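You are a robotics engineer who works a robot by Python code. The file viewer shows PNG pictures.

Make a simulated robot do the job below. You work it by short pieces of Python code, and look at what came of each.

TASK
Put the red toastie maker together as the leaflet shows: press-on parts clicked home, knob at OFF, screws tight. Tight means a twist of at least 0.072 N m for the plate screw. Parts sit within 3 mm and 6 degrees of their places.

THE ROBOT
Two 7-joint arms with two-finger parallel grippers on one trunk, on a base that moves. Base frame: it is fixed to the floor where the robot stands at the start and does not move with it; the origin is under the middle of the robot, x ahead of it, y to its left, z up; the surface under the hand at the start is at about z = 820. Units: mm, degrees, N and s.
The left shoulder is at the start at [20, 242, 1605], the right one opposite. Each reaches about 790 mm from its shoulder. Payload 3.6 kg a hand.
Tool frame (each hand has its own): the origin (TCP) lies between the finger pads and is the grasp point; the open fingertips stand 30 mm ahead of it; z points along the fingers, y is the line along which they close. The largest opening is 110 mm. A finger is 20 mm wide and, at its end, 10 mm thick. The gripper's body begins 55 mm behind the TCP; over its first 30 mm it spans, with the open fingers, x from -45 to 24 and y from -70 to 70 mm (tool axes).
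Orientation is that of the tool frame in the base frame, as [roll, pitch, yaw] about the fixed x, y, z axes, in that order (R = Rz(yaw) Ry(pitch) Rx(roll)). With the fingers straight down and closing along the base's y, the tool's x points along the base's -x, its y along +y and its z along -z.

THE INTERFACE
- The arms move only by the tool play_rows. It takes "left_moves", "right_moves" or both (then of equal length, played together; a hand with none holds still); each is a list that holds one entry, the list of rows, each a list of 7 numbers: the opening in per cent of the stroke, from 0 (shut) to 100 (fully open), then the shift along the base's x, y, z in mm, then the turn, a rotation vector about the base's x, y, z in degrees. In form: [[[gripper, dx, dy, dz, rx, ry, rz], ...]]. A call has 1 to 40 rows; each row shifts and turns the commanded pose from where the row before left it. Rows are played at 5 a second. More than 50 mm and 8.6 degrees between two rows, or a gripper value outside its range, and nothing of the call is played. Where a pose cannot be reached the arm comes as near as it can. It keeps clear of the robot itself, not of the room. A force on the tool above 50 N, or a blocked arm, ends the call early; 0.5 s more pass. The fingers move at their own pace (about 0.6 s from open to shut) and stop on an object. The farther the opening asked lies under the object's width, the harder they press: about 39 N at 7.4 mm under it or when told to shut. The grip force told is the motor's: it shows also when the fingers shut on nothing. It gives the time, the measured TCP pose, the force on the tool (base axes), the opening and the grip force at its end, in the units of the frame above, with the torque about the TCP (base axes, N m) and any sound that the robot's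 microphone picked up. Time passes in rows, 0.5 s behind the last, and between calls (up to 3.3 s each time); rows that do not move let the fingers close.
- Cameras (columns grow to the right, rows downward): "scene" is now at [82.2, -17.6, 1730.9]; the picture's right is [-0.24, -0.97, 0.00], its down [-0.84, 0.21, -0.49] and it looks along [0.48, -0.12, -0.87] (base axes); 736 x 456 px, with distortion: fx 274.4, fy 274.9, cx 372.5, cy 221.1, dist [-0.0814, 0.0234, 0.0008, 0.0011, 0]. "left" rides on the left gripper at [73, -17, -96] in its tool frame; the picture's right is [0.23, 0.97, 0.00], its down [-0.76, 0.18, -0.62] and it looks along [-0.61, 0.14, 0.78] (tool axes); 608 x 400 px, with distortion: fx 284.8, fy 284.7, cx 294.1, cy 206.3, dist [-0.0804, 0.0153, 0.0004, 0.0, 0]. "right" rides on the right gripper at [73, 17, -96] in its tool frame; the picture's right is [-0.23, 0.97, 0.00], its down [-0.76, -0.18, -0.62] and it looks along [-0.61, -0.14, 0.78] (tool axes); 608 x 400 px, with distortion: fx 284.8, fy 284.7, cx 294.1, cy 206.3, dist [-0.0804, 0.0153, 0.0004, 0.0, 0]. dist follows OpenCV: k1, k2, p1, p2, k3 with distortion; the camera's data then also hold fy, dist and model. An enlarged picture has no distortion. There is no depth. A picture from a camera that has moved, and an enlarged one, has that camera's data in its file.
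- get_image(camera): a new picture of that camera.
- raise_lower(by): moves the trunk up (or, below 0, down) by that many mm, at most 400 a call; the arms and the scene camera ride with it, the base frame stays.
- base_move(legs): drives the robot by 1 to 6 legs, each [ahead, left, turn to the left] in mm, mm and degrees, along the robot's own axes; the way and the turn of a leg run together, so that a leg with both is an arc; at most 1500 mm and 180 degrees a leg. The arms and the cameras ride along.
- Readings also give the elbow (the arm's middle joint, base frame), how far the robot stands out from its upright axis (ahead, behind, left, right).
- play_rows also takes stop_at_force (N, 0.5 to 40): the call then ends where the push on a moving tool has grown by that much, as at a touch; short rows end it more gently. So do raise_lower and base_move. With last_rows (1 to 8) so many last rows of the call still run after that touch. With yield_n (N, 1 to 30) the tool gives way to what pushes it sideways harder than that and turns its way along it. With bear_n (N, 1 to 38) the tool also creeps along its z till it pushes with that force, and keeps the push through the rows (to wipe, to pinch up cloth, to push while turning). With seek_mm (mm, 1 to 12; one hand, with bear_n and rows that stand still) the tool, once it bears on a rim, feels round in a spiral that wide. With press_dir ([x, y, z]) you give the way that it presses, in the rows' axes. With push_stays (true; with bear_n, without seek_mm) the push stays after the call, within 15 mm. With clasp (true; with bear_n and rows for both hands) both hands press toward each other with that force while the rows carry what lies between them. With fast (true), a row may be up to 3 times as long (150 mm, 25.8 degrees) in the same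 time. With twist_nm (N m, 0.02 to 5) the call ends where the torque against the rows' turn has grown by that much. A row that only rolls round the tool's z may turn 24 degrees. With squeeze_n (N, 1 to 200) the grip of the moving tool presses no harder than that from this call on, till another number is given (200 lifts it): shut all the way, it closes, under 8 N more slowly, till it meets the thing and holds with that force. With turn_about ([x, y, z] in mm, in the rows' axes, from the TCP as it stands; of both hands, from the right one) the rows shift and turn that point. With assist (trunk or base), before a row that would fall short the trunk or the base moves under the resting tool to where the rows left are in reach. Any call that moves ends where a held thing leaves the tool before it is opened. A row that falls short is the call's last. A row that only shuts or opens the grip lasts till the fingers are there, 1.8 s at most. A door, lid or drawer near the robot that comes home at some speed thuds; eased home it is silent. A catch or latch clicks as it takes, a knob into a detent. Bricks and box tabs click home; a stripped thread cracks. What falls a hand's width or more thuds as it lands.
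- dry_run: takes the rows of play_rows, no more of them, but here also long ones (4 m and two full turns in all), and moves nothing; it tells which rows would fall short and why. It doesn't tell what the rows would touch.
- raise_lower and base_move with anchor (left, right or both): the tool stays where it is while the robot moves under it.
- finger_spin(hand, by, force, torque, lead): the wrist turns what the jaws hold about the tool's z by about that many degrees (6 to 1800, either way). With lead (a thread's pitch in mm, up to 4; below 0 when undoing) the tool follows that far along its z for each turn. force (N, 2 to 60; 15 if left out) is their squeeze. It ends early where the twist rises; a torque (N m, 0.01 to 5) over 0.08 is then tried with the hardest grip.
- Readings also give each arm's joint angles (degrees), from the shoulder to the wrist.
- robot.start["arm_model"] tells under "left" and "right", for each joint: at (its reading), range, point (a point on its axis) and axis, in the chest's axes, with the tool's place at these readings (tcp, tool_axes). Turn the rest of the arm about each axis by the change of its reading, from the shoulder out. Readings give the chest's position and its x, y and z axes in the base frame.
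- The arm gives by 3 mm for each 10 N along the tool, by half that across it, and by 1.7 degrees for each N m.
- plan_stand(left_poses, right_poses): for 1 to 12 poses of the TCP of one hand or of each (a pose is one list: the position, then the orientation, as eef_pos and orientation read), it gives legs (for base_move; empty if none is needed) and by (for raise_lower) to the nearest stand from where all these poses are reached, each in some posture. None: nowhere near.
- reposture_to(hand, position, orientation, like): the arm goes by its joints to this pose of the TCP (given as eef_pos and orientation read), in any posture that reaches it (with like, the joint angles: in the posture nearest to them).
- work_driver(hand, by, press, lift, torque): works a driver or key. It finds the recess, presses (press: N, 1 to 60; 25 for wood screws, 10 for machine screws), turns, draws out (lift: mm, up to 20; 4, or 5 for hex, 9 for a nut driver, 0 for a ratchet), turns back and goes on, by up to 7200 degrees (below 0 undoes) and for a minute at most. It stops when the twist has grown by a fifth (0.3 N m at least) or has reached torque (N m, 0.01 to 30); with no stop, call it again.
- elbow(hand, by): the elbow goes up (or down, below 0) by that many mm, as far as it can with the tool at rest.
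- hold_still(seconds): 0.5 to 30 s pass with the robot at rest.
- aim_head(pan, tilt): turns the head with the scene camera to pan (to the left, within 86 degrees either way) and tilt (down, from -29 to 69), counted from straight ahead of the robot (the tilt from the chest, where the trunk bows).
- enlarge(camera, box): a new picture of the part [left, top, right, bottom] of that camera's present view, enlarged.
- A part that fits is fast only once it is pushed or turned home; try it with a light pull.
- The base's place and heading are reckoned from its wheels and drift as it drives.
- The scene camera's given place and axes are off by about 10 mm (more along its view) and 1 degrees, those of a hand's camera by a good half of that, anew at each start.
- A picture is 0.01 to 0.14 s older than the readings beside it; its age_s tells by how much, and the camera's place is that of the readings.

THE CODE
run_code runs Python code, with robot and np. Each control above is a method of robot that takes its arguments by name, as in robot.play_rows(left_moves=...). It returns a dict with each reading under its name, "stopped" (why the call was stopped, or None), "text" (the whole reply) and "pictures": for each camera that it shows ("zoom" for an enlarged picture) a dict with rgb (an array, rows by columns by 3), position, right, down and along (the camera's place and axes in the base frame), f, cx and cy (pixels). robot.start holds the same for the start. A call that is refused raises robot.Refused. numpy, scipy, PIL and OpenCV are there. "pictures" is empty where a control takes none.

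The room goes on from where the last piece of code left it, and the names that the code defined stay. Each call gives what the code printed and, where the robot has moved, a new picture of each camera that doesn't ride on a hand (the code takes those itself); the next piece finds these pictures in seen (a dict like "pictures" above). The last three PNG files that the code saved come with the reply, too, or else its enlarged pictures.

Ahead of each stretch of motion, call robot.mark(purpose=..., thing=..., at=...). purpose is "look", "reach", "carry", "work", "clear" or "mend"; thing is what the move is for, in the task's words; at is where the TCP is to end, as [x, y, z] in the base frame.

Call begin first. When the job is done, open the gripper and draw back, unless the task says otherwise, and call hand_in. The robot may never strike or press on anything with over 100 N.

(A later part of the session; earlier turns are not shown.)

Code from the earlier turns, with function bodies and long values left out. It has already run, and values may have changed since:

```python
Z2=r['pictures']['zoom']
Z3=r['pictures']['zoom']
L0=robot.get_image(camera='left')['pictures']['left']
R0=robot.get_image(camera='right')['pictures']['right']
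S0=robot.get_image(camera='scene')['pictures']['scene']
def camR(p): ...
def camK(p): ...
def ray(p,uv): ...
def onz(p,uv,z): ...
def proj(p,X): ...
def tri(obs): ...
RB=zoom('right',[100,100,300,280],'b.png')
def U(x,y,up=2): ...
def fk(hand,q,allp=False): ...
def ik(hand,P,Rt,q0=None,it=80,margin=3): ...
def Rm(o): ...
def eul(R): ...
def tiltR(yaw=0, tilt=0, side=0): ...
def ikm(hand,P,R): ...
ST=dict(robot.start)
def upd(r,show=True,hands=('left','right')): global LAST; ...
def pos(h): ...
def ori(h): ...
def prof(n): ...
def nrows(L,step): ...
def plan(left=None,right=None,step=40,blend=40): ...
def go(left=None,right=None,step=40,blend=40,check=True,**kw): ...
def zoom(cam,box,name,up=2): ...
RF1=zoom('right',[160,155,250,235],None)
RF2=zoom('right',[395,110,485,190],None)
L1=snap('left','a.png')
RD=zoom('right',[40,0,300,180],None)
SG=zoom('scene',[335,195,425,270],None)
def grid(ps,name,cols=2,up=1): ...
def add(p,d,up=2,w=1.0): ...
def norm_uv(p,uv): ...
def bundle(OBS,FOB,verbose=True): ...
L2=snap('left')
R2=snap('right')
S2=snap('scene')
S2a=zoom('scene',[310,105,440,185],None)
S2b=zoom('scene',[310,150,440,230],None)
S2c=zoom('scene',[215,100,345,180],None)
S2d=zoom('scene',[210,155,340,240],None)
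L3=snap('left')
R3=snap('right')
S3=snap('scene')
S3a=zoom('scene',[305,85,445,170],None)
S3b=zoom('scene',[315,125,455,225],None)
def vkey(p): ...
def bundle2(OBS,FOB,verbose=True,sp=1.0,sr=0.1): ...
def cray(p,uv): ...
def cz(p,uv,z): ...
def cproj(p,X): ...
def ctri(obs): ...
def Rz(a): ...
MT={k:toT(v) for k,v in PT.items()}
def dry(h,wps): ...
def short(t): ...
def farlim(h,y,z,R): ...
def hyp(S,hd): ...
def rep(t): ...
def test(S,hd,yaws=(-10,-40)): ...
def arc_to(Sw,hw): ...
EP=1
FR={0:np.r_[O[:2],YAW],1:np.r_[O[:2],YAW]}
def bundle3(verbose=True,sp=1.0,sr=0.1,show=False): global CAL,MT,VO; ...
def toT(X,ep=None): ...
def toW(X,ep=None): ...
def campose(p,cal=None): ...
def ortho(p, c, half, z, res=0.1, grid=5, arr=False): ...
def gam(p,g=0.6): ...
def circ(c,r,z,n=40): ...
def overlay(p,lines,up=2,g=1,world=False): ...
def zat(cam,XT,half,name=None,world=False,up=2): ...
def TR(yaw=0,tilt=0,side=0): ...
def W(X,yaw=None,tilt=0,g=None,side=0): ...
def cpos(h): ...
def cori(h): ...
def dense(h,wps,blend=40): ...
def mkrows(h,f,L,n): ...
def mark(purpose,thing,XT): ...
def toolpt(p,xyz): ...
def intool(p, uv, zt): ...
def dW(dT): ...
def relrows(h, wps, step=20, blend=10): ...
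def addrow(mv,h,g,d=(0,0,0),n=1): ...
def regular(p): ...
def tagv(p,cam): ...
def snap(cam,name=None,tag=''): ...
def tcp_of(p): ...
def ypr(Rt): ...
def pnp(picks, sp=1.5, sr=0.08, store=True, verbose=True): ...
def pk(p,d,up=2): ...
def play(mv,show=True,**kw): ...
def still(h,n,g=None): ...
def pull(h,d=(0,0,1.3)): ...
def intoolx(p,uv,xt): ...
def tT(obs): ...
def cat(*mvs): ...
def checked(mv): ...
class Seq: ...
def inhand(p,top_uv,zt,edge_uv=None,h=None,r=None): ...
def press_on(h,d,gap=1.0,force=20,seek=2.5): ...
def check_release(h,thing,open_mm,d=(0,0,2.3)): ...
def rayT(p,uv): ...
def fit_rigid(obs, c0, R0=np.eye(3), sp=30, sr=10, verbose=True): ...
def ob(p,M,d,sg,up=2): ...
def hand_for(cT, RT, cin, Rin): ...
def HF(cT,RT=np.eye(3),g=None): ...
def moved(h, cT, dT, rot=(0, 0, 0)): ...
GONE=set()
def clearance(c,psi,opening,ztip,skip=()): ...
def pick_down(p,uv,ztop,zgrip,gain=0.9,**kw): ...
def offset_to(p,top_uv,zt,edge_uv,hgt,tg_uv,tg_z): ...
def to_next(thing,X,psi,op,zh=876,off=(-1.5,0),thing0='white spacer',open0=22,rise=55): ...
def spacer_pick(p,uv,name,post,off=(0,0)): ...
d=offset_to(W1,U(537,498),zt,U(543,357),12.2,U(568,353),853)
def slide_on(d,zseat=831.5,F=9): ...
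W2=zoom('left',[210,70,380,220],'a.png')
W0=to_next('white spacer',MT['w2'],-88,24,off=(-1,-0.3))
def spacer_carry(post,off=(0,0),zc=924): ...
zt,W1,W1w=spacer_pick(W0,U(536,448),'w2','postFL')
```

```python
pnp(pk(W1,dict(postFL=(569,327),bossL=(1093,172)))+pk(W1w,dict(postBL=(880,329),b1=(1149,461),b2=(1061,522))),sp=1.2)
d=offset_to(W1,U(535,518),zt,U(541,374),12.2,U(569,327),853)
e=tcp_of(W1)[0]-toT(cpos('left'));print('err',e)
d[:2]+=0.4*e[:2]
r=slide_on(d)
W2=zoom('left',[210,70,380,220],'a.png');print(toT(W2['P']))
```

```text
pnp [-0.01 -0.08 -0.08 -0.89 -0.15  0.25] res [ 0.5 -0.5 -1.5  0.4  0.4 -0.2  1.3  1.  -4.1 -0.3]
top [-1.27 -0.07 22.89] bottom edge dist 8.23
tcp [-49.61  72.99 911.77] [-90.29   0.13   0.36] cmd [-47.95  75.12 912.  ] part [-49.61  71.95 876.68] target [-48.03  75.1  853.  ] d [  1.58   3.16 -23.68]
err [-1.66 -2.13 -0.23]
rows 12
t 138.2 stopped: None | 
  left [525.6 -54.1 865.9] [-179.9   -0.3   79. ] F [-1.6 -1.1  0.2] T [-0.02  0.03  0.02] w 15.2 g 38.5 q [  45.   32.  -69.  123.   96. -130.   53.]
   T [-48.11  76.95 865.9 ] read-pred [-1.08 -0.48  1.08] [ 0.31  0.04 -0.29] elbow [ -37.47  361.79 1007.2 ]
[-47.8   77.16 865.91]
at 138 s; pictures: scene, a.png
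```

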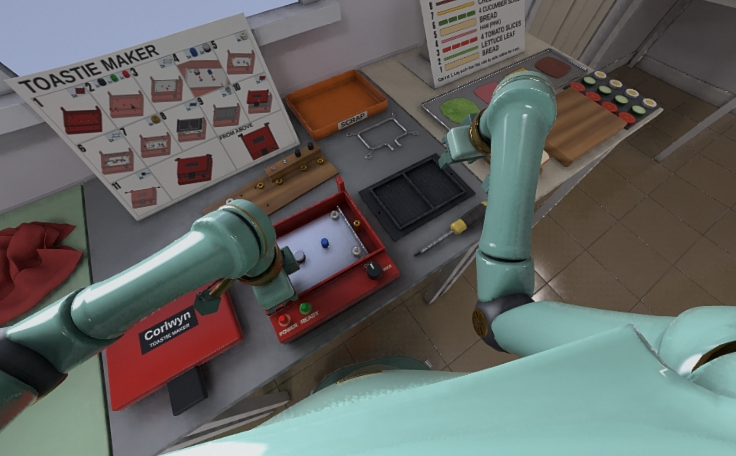

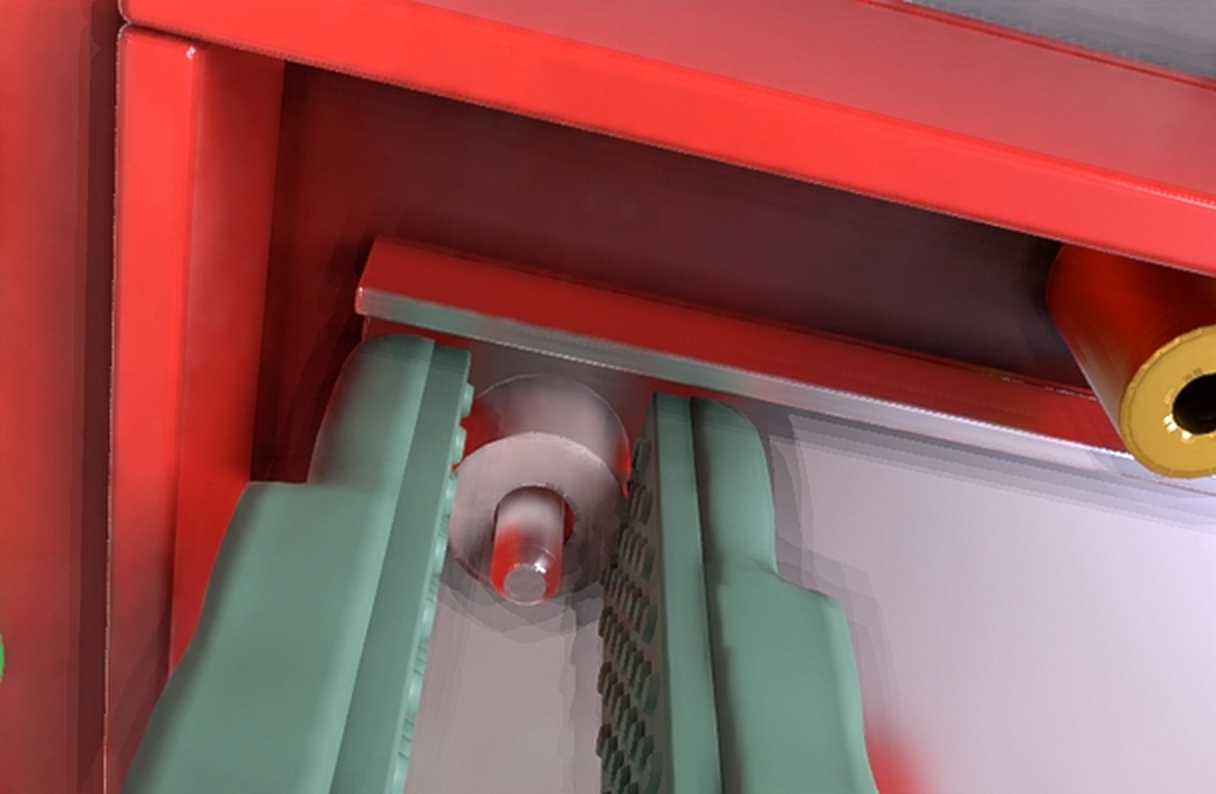

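```python
X=MT['w1'].copy()
mark('clear','white spacer',toT(cpos('left'))+[0,0,50]);Seq('left').grip(22).run(check=False,show=False)
mark('reach','white spacer',[X[0],X[1],861])
s=Seq('left');t=s.T();s.path([W(t+[0,0,60],-90,g=22),W([X[0]-1,X[1],932],-88,g=24),W([X[0]-1,X[1],876],-88)],blend=22).run()
W0=zoom('left',[190,50,410,230],'b.png')
```

```text
rows 1
rows 13
t 141.7 stopped: None | 
  left [782.9 -67.3 875.2] [-179.8   -0.3   81.4] F [-0.2  0.6 -0.5] T [-0.01  0.    0.  ] w 22.8 g 0.1 q [  56.   24.  -46.   73.   90. -122.    3.]
   T [207.16 111.8  875.2 ] read-pred [ 1.78 -0.41 -0.8 ] [0.33 0.15 0.11] elbow [   2.83  314.96 1042.5 ]
at 142 s; pictures: scene, b.png
```

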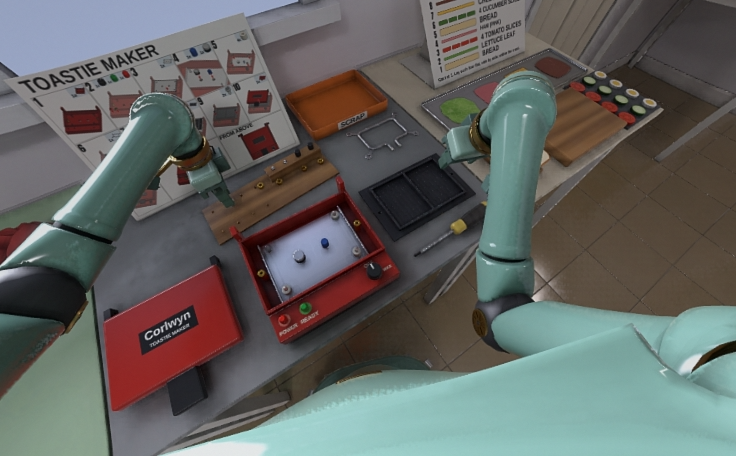

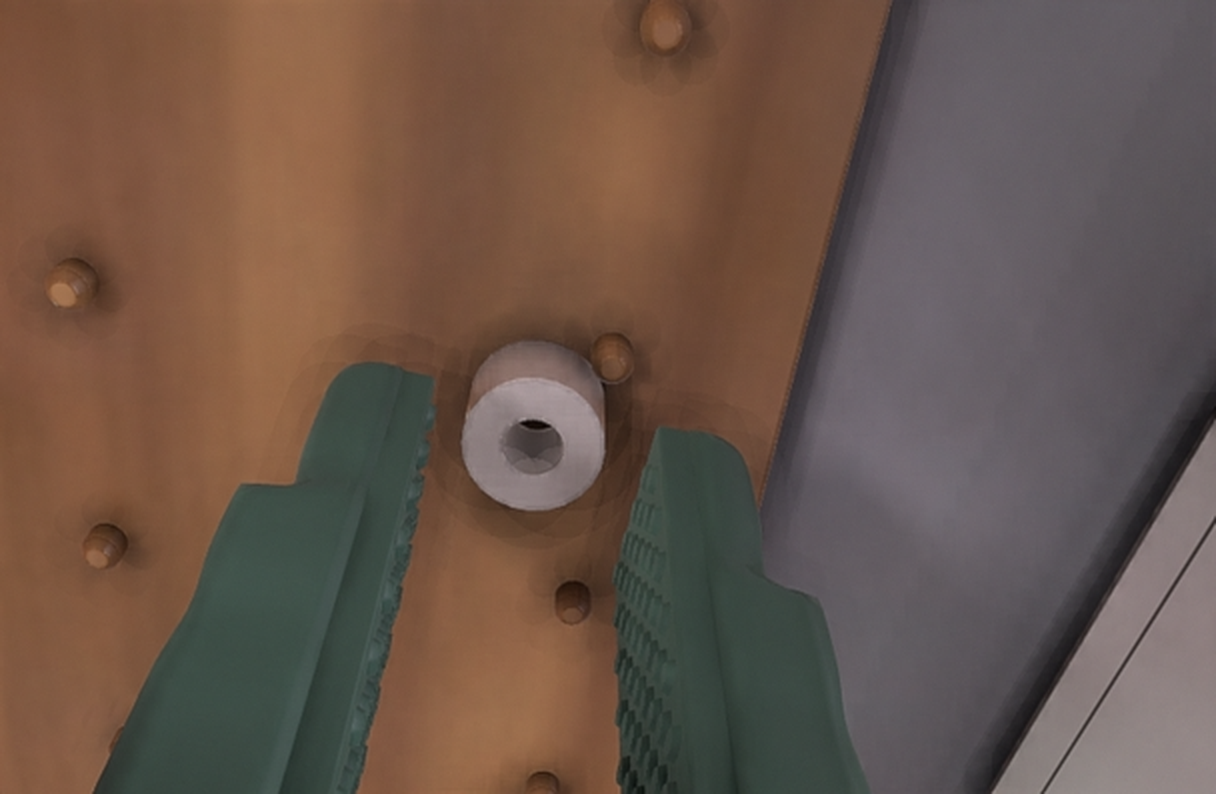

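```python
pick_down(W0,U(532,446),838,861.6)
Wg=zoom('left',[220,110,340,210],'c.png');zt=toT(Wg['P'])[2]-838;GONE.add('w1');print('zt',zt)
assert 14.5<ST['left_gripper_width']<18
W1,W1w=spacer_carry('postBL',(0,0.5),zc=936)
```

```text
part [206.9  112.29 838.  ] tcp [207.33 111.67 875.58] d [ -0.39   0.56 -13.98]
rows 3
t 143.1 stopped: None | 
  left [781.6 -66.7 861.4] [-179.8   -0.1   81.4] F [-0.9 -0.4 -0.2] T [ 0.04  0.   -0.01] w 15.5 g 38.4 q [  54.   24.  -46.   72.   87. -120.    1.]
   T [205.77 112.15 861.4 ] read-pred [ 0.78 -0.62 -0.62] [0.13 0.18 0.11] elbow [   0.11  315.36 1038.3 ]
zt 23.077874397381265
rows 10
t 145.5 stopped: None | 
  left [620.3 -74.  913.4] [-179.9   -0.1   79.1] F [ 0.2 -0.5 -0.7] T [-0.01  0.02 -0.01] w 15.4 g 39.3 q [  53.   31.  -59.  112.  108. -135.   44.]
   T [ 48.63  74.99 913.4 ] read-pred [ 0.68 -0.39  1.4 ] [ 0.12  0.08 -0.19] elbow [  -9.28  353.18 1039.1 ]
at 146 s; pictures: scene, c.png, a.png, b.png
```

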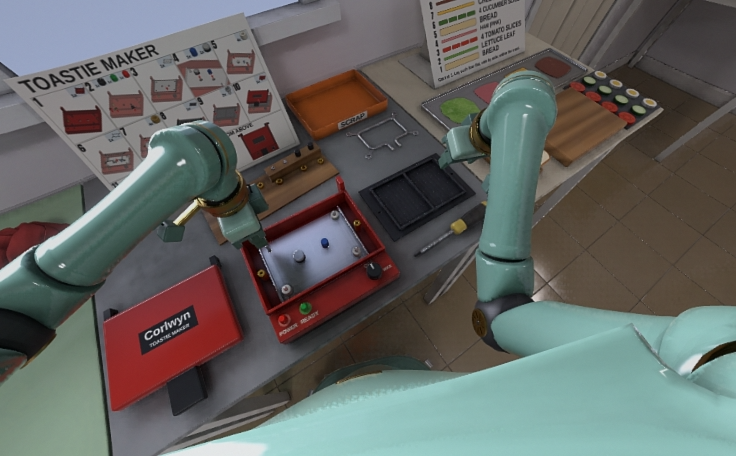

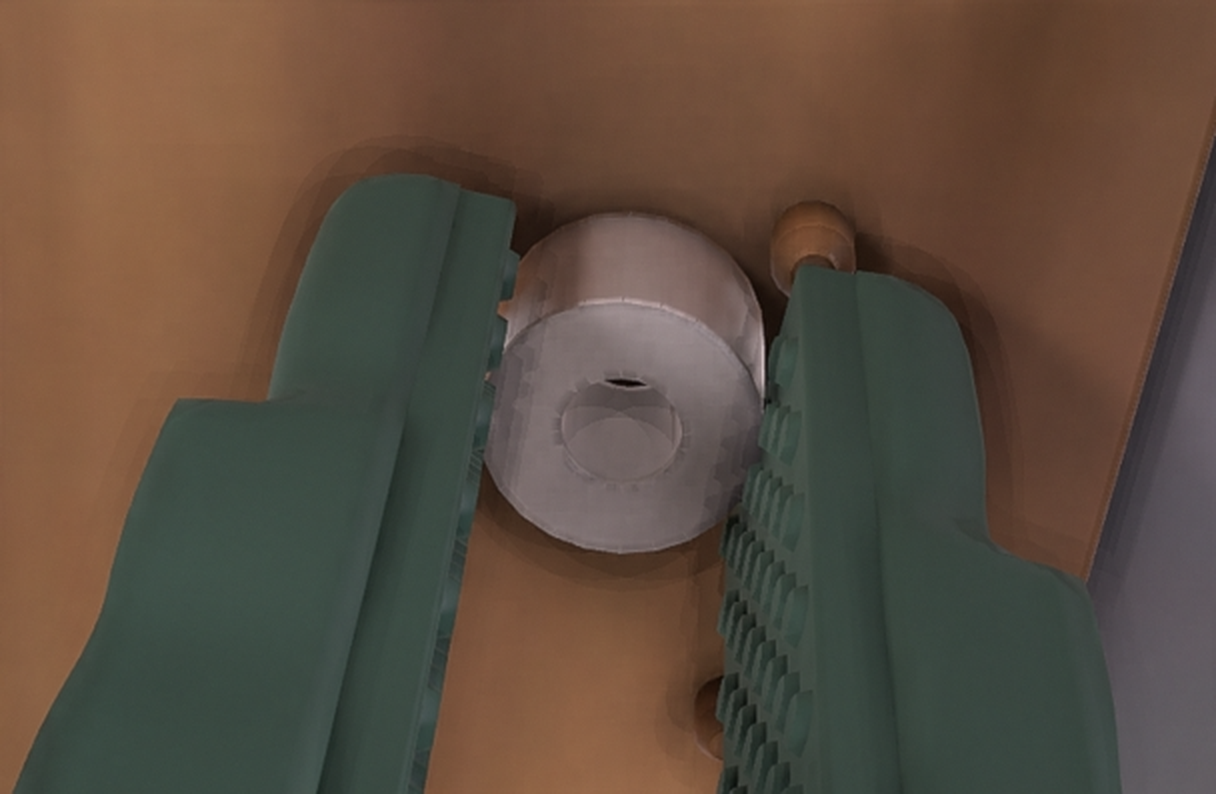

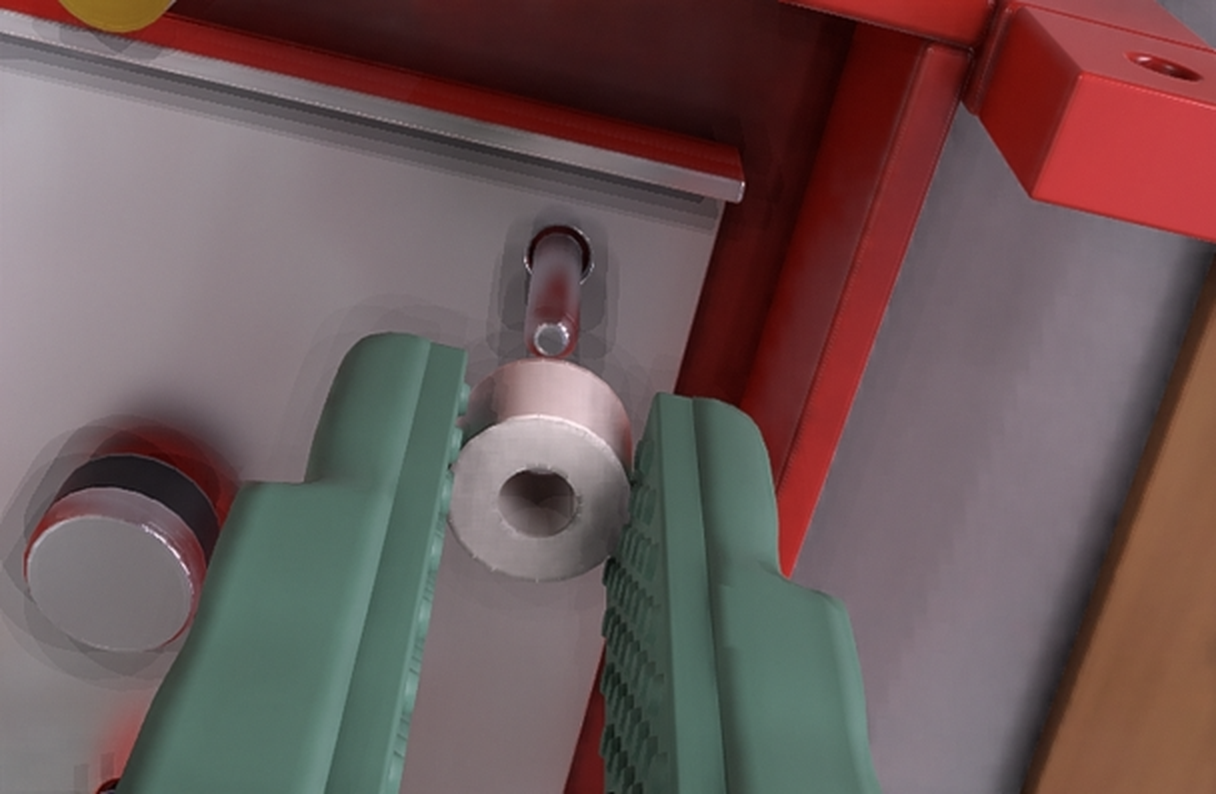

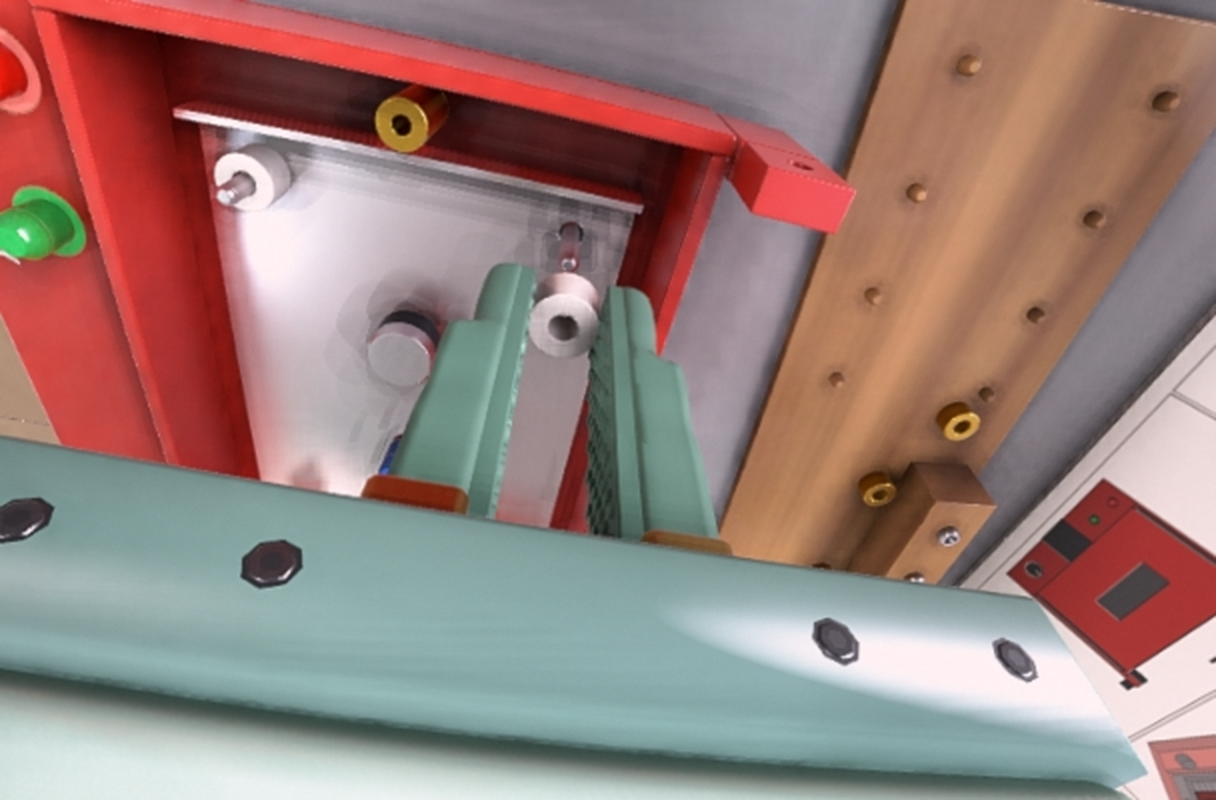

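```python
pnp(pk(W1,dict(postBL=(551,337)))+pk(W1w,dict(postFL=(224,196),bossL=(401,124),b1=(963,425),b2=(881,493))),sp=1.2)
d=offset_to(W1,U(537,502),23.4,U(543,360),12.2,U(551,337),853)
e=tcp_of(W1)[0]-toT(cpos('left'));print('err',e)
d[:2]+=0.4*e[:2]
r=slide_on(d)
W2=zoom('left',[210,70,380,220],'a.png');print(toT(W2['P']))
E0=zat('scene',[200,-270,825],75,'b.png');E1=zat('right',[200,-270,825],75,'c.png')
```

```text
pnp [-0.03 -0.09 -0.15 -0.98  0.04 -0.68] res [ 0.1 -0.5  0.9 -0.7 -1.   0.4  0.4  0.1 -0.8  0.7]
top [ 0.09 -0.18 23.4 ] bottom edge dist 8.04
tcp [ 48.09  75.01 912.92] [-90.31   0.02   0.13] cmd [ 47.95  75.38 912.  ] part [ 47.93  75.19 877.32] target [ 47.94  74.85 853.  ] d [  0.01  -0.34 -24.32]
err [ 0.14 -0.37  0.92]
rows 12
t 148.3 stopped: None | 
  left [621.3 -72.6 867.7] [-179.9    0.1   79. ] F [ 0.5 -0.9  4.1] T [-0.05  0.    0.  ] w 15.4 g 38.6 q [  46.   29.  -58.  108.   96. -129.   34.]
   T [ 49.36  76.56 867.7 ] read-pred [1.34 1.66 3.52] [-0.08  0.12 -0.29] elbow [ -32.24  352.4  1008.7 ]
[ 49.05  76.53 867.11]
at 148 s; pictures: scene, a.png, b.png, c.png
```

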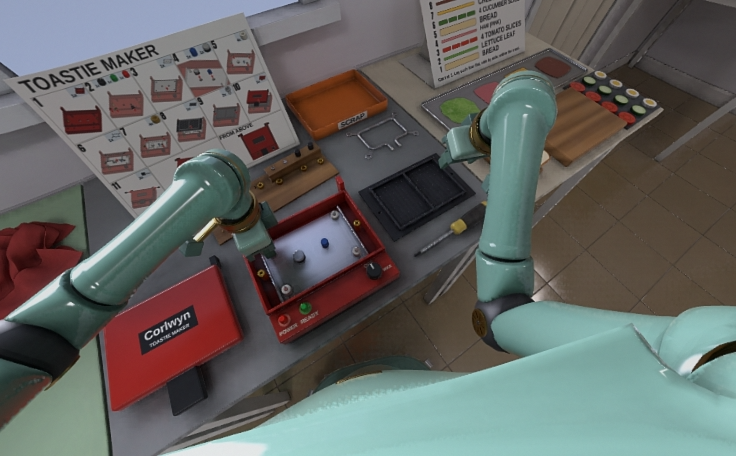

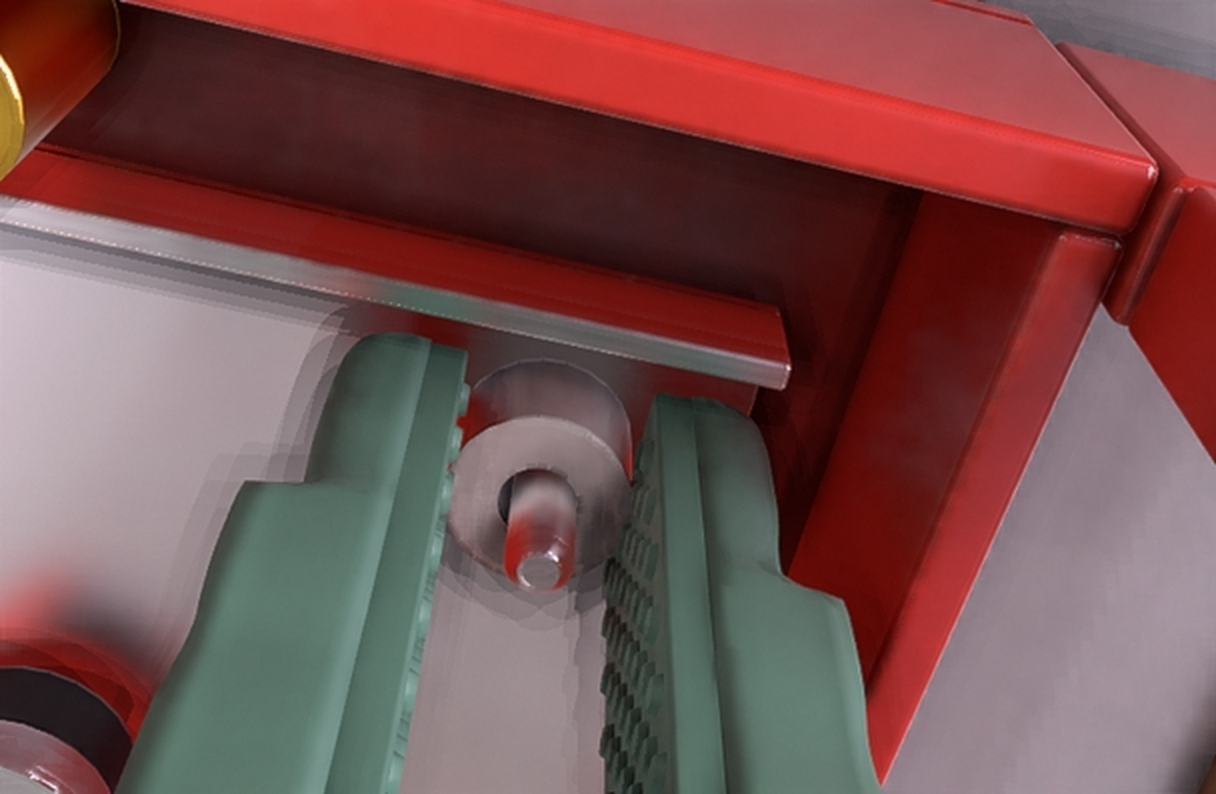

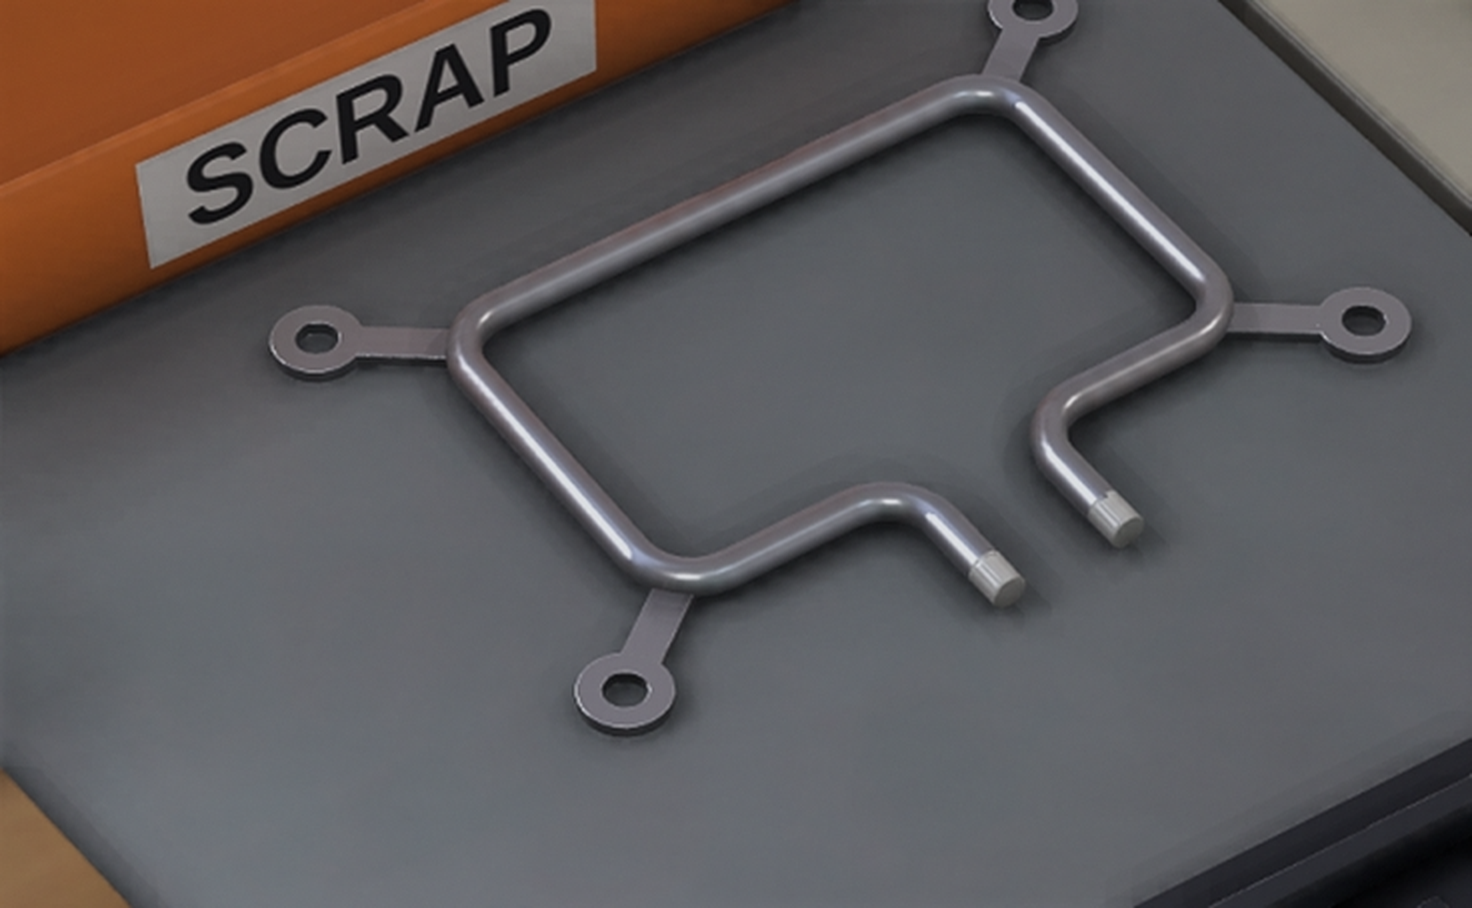

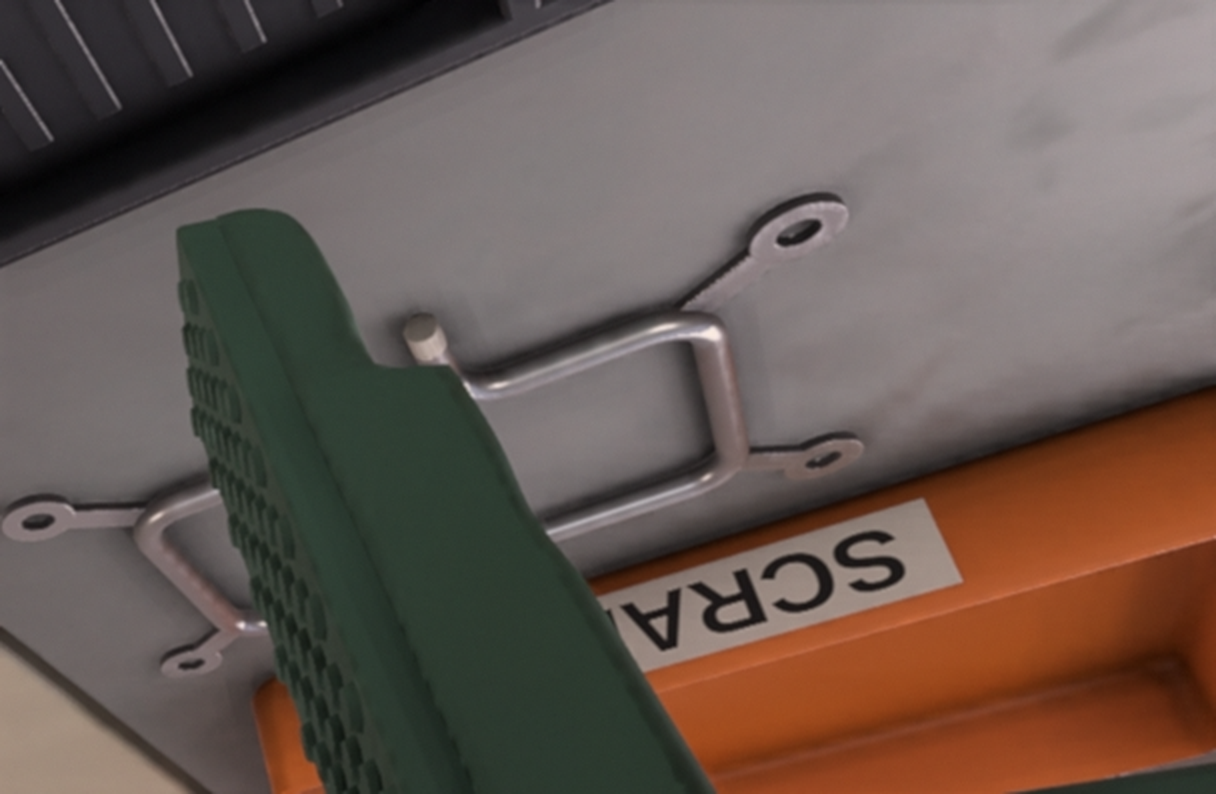

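```python
for k,a,b in (('FL',(625,688),(798,231)),('BL',(316,337),(822,457)),('FR',(1363,320),(38,521)),('BR',(1033,5),(189,664))):
    X,e=tT([(E0,U(*a)),(E1,U(*b))]);print(k,X,e,toT(cz(E0,U(*a),822.5)));MT['e'+k]=toT(cz(E0,U(*a),822.5))
print('terminal',tT([(E0,U(1005,590)),(E1,U(419,327))]),'label',tT([(E0,U(136,167)),(E1,U(962,582))]))
S20=zat('scene',[0,-270,830],110,None);S21=zat('scene',[-110,-260,830],90,None);S22=zat('scene',[220,-50,845],50,None)
grid([ortho(E0,[205,-280],[80,100],824,0.2,10)],'a.png',1)
grid([gam(ortho(S20,[5,-270],[95,125],824.5,0.2,10))],'b.png',1)
grid([ortho(RB,[-105,-270],[40,125],835,0.2,10),ortho(S21,[-105,-270],[40,125],835,0.2,10)],'c.png',1)
```

```text
FL [ 167.67 -229.13  822.83] [0.66 0.16] [ 168.63 -229.84  822.5 ]
BL [ 263.55 -225.03  822.31] [0.74 0.24] [ 264.17 -225.62  822.5 ]
FR [ 174.11 -378.58  822.69] [0.46 0.1 ] [ 174.62 -379.29  822.5 ]
BR [ 270.24 -375.12  822.33] [0.36 0.1 ] [ 270.38 -375.44  822.5 ]
terminal (array([ 153.94, -292.9 ,  822.78]), array([0.41, 0.09])) label (array([ 286.42, -206.62,  850.76]), array([0.18, 0.06]))
cell 1001 801
cell 1251 951
Traceback (most recent call last):
  File "code87", line 8, in <module>
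    grid([ortho(RB,[-105,-270],[40,125],835,0.2,10),ortho(S21,[-105,-270],[40,125],835,0.2,10)],'c.png',1)
          ~~~~~^^^^^^^^^^^^^^^^^^^^^^^^^^^^^^^^^^^^
  File "code31", line 7, in ortho
    UU,VV=np.meshgrid(us,vs,indexing='ij');X=toW(np.c_[UU.ravel(),VV.ravel(),np.full(UU.size,z)],p['ep'])
                                                                                                 ~^^^^^^
KeyError: 'ep'
at 148 s; pictures: a.png, b.png
```

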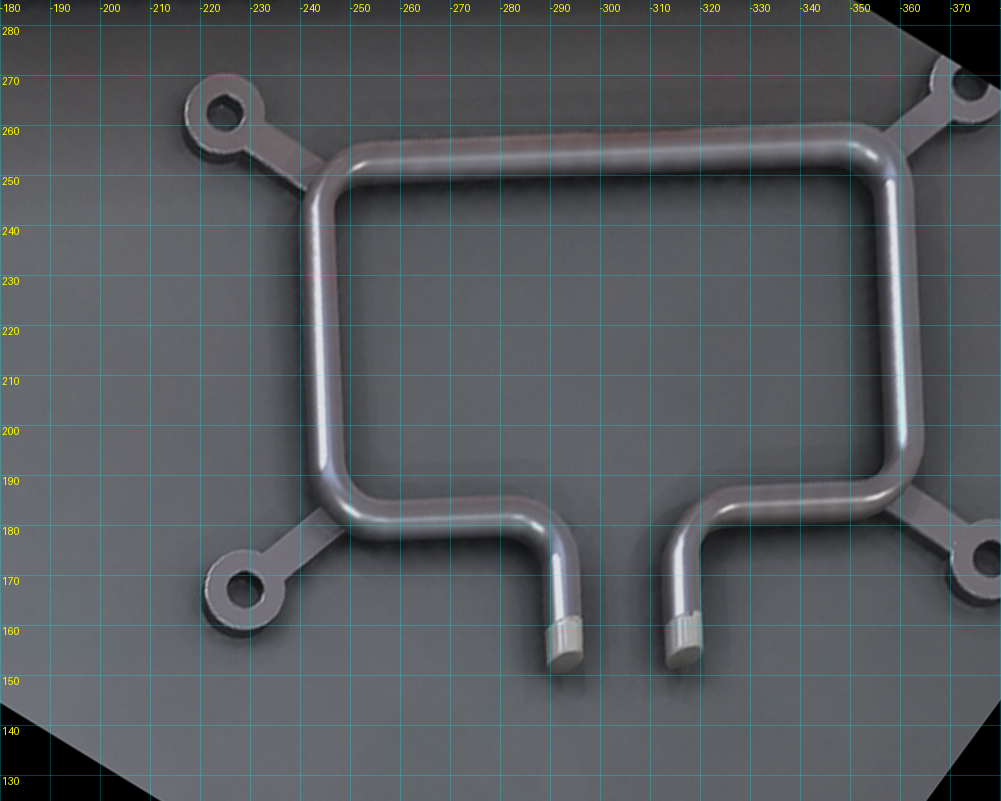

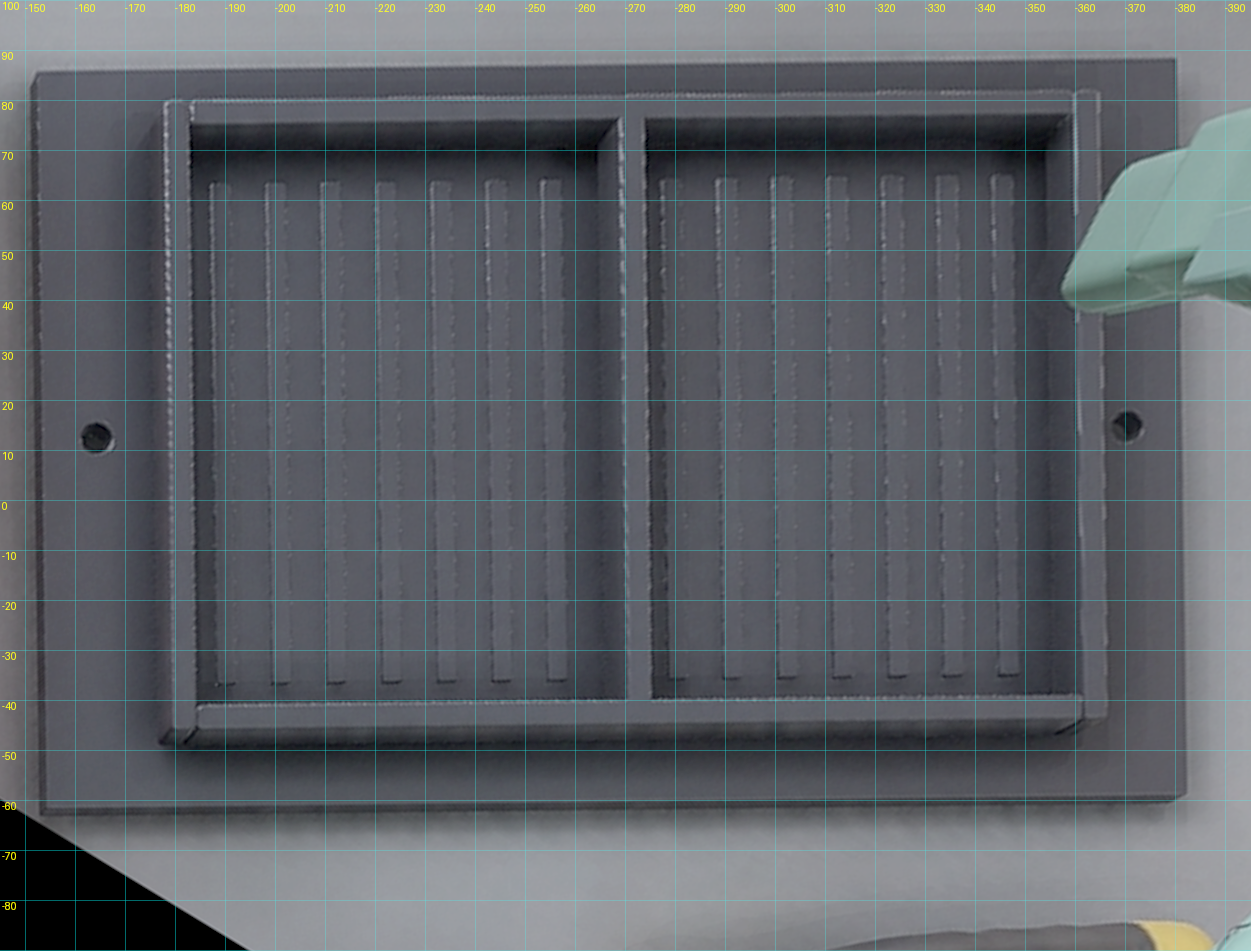

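```python
for p in (RB,RD,R0,RF1,RF2,L0,L1,L2,L3,R2,R3,S0,S2,S3,S2a,S2b,S2c,S2d,S3a,S3b,SG,Z2,Z3): p.setdefault('ep',0);p.setdefault('cam','scene')
grid([ortho(RB,[-105,-290],[40,125],835,0.2,10),ortho(S21,[-105,-290],[40,125],835,0.2,10)],'c.png',1)
grid([ortho(S22,[220,-50],[45,90],826,0.15,10),ortho(S22,[235,-50],[45,90],851.5,0.15,10)],'a.png',1)
def hyp(S,hd):
    x,y,h=ST['robot x, y, heading']
    def f(X,yaw=0,tilt=0):
        X=np.array(X,float);d=(np.r_[X[:2]-np.array(S),0]@Rz(hd))@Rz(h).T;return np.array([d[0]+x,d[1]+y,X[2]]),tiltR(yaw-hd+h,tilt)
    return f
for S in ((-355,0),(-348,0)):
    f=hyp(S,0);print(S)
    def T(h,*w): return rep(dry(h,[f(*a) for a in w]))
    print('elem',T('right',([225,-337,900],92),([225,-337,850],92),([0,-35,930],90)),'b4',T('right',([215,-117,920],7),([215,-117,857],7)),'b3',T('right',([215,-73,920],7),([215,-73,857],7),([100,-73,930],50),([-55,-75,915],90),([-55,-75,875],90)),'s2',T('right',([241,-38,920],7),([241,-38,880],7)),'s1R',T('right',([237,-6,920],7),([237,-6,880],7)))
    print('b1',T('left',([150,100,950],-40),([224,36,920],-10),([224,36,857],-10)),'b2',T('left',([150,100,950],-40),([208,-7,920],7),([208,-7,857],7),([100,50,930],-50),([-55,75,915],-90),([-55,75,875],-90)),'s1',T('left',([150,100,950],-40),([237,-6,920],7),([237,-6,880],7)))
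    print('plate',T('right',([14,-267,900],0),([14,-267,856],0),([0,-150,940],0),([-7,0,930],0),([-7,0,888],0)))
```

```text
cell 1251 401
cell 1201 601
(-355, 0)
elem ok b4 ok b3 ok s2 ok s1R ok
b1 ok b2 ok s1 ok
plate ok
(-348, 0)
elem ok b4 ok b3 ok s2 ok s1R ok
b1 ok b2 ok s1 ok
plate ok
at 148 s; pictures: scene, c.png, a.png
```

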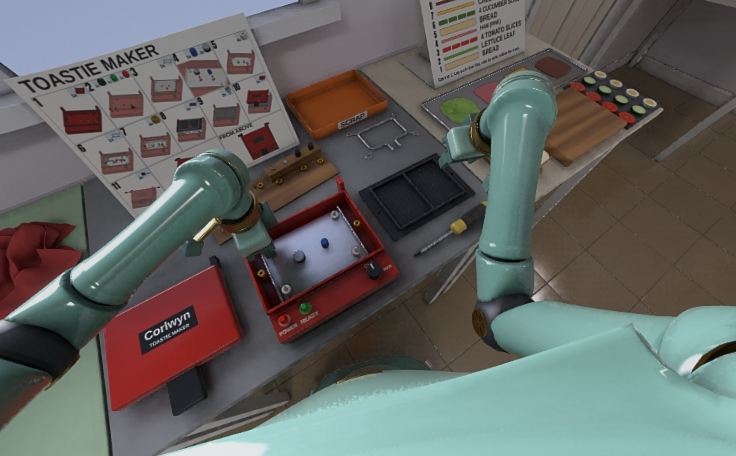

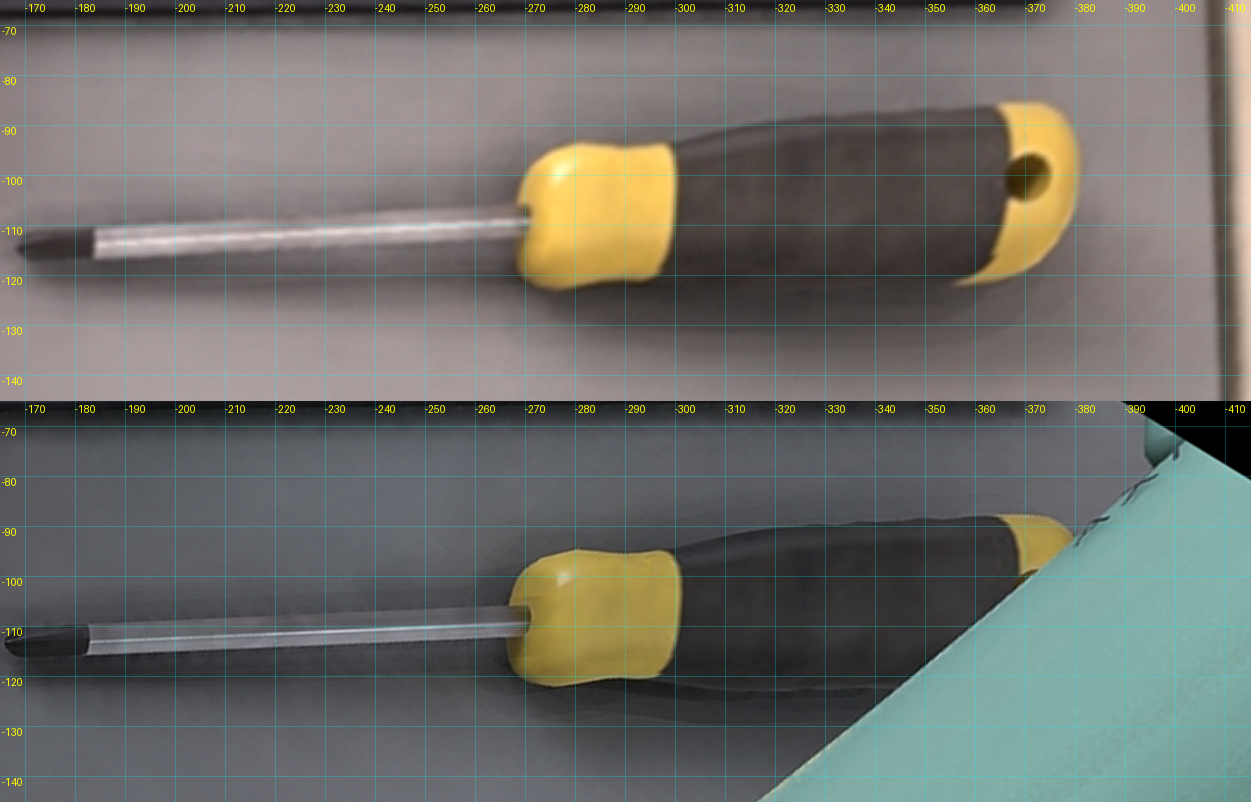

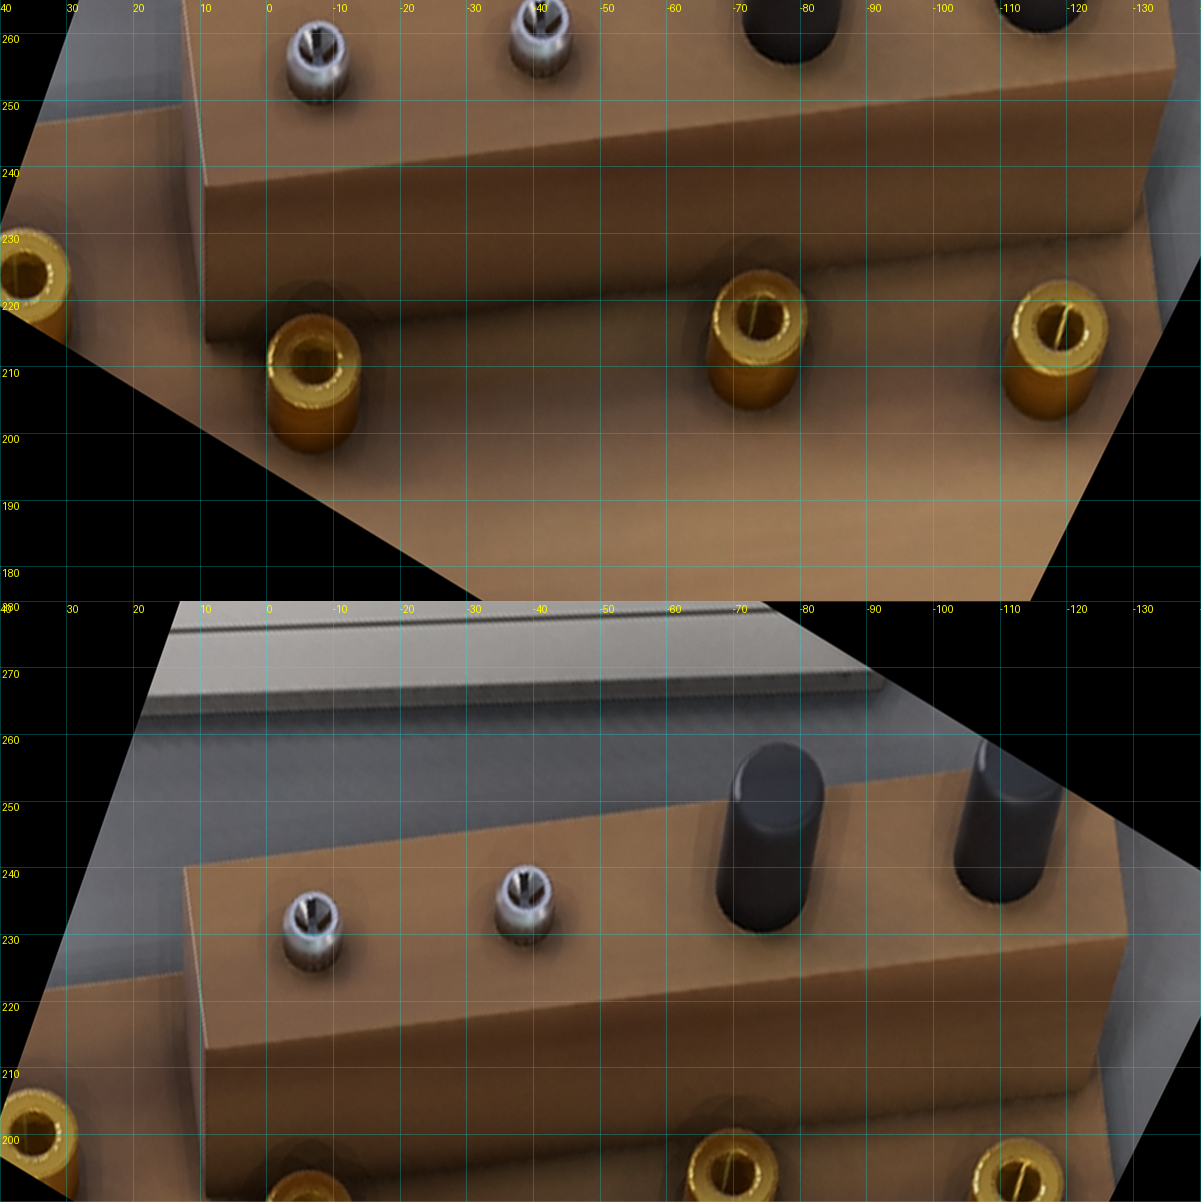

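```python
mark('clear','white spacer',[150,108,950]);Seq('left').grip(22).run(check=False,show=False)
s=Seq('left');t=s.T();s.path([W(t+[0,0,66],-88,g=22),W([140,108,950],-38,g=21)],blend=30).run()
S23=zat('scene',[-10,0,845],120,'c.png')
leg=arc_to(toW([-354,0,0]),FR[EP][2]);print(leg)
mark('reach','heating element',[115,-270,940])
upd(robot.base_move(legs=[leg]));CMD={'left':None,'right':None}
FR[2]=FR[1].copy();EP=2
print(ST['robot x, y, heading'],toT(list(ST['robot x, y, heading'][:2])+[0]),toT(pos('left')),toT(pos('right')))
L30=snap('left','a.png');R30=snap('right','b.png')
```

```text
rows 1
rows 12
t 151.7 stopped: None | 
  left [717.5 -57.7 949.7] [-179.7    0.1  131. ] F [-0.1  0.4 -0.6] T [-0.01 -0.02  0.03] w 21.6 g 0.0 q [  64.   36.  -58.   98.  111. -129.   78.]
   T [141.11 109.08 949.7 ] read-pred [ 1.11  1.08 -0.3 ] [-0.27  0.16 -0.29] elbow [  15.98  364.88 1088.1 ]
[46.8588534718444, -68.07833705290666, 17.888145191737763]
t 153.2 stopped: None | 
  left [732.4  30.2 950.8] [-179.7    0.1  149.1] F [ 0.3  0.4 -0.2] T [-0.01  0.03  0.05] w 21.6 g 0.0 q [  64.   36.  -58.   98.  111. -129.   78.]
  right [ 628.4 -424.5  940. ] [-180.    24.9  169.5] F [-0.9  0.2  0. ] T [-0.03  0.03 -0.01] w 49.9 g 0.0 q [  22.   -4.    8.  121.   54. -144.   47.]
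[214.8, -74.0, -10.2] [-349.8    -0.38    0.  ] [139.41 198.21 950.8 ] [ 121.74 -267.89  940.  ]
at 153 s; pictures: scene, c.png, a.png, b.png
```

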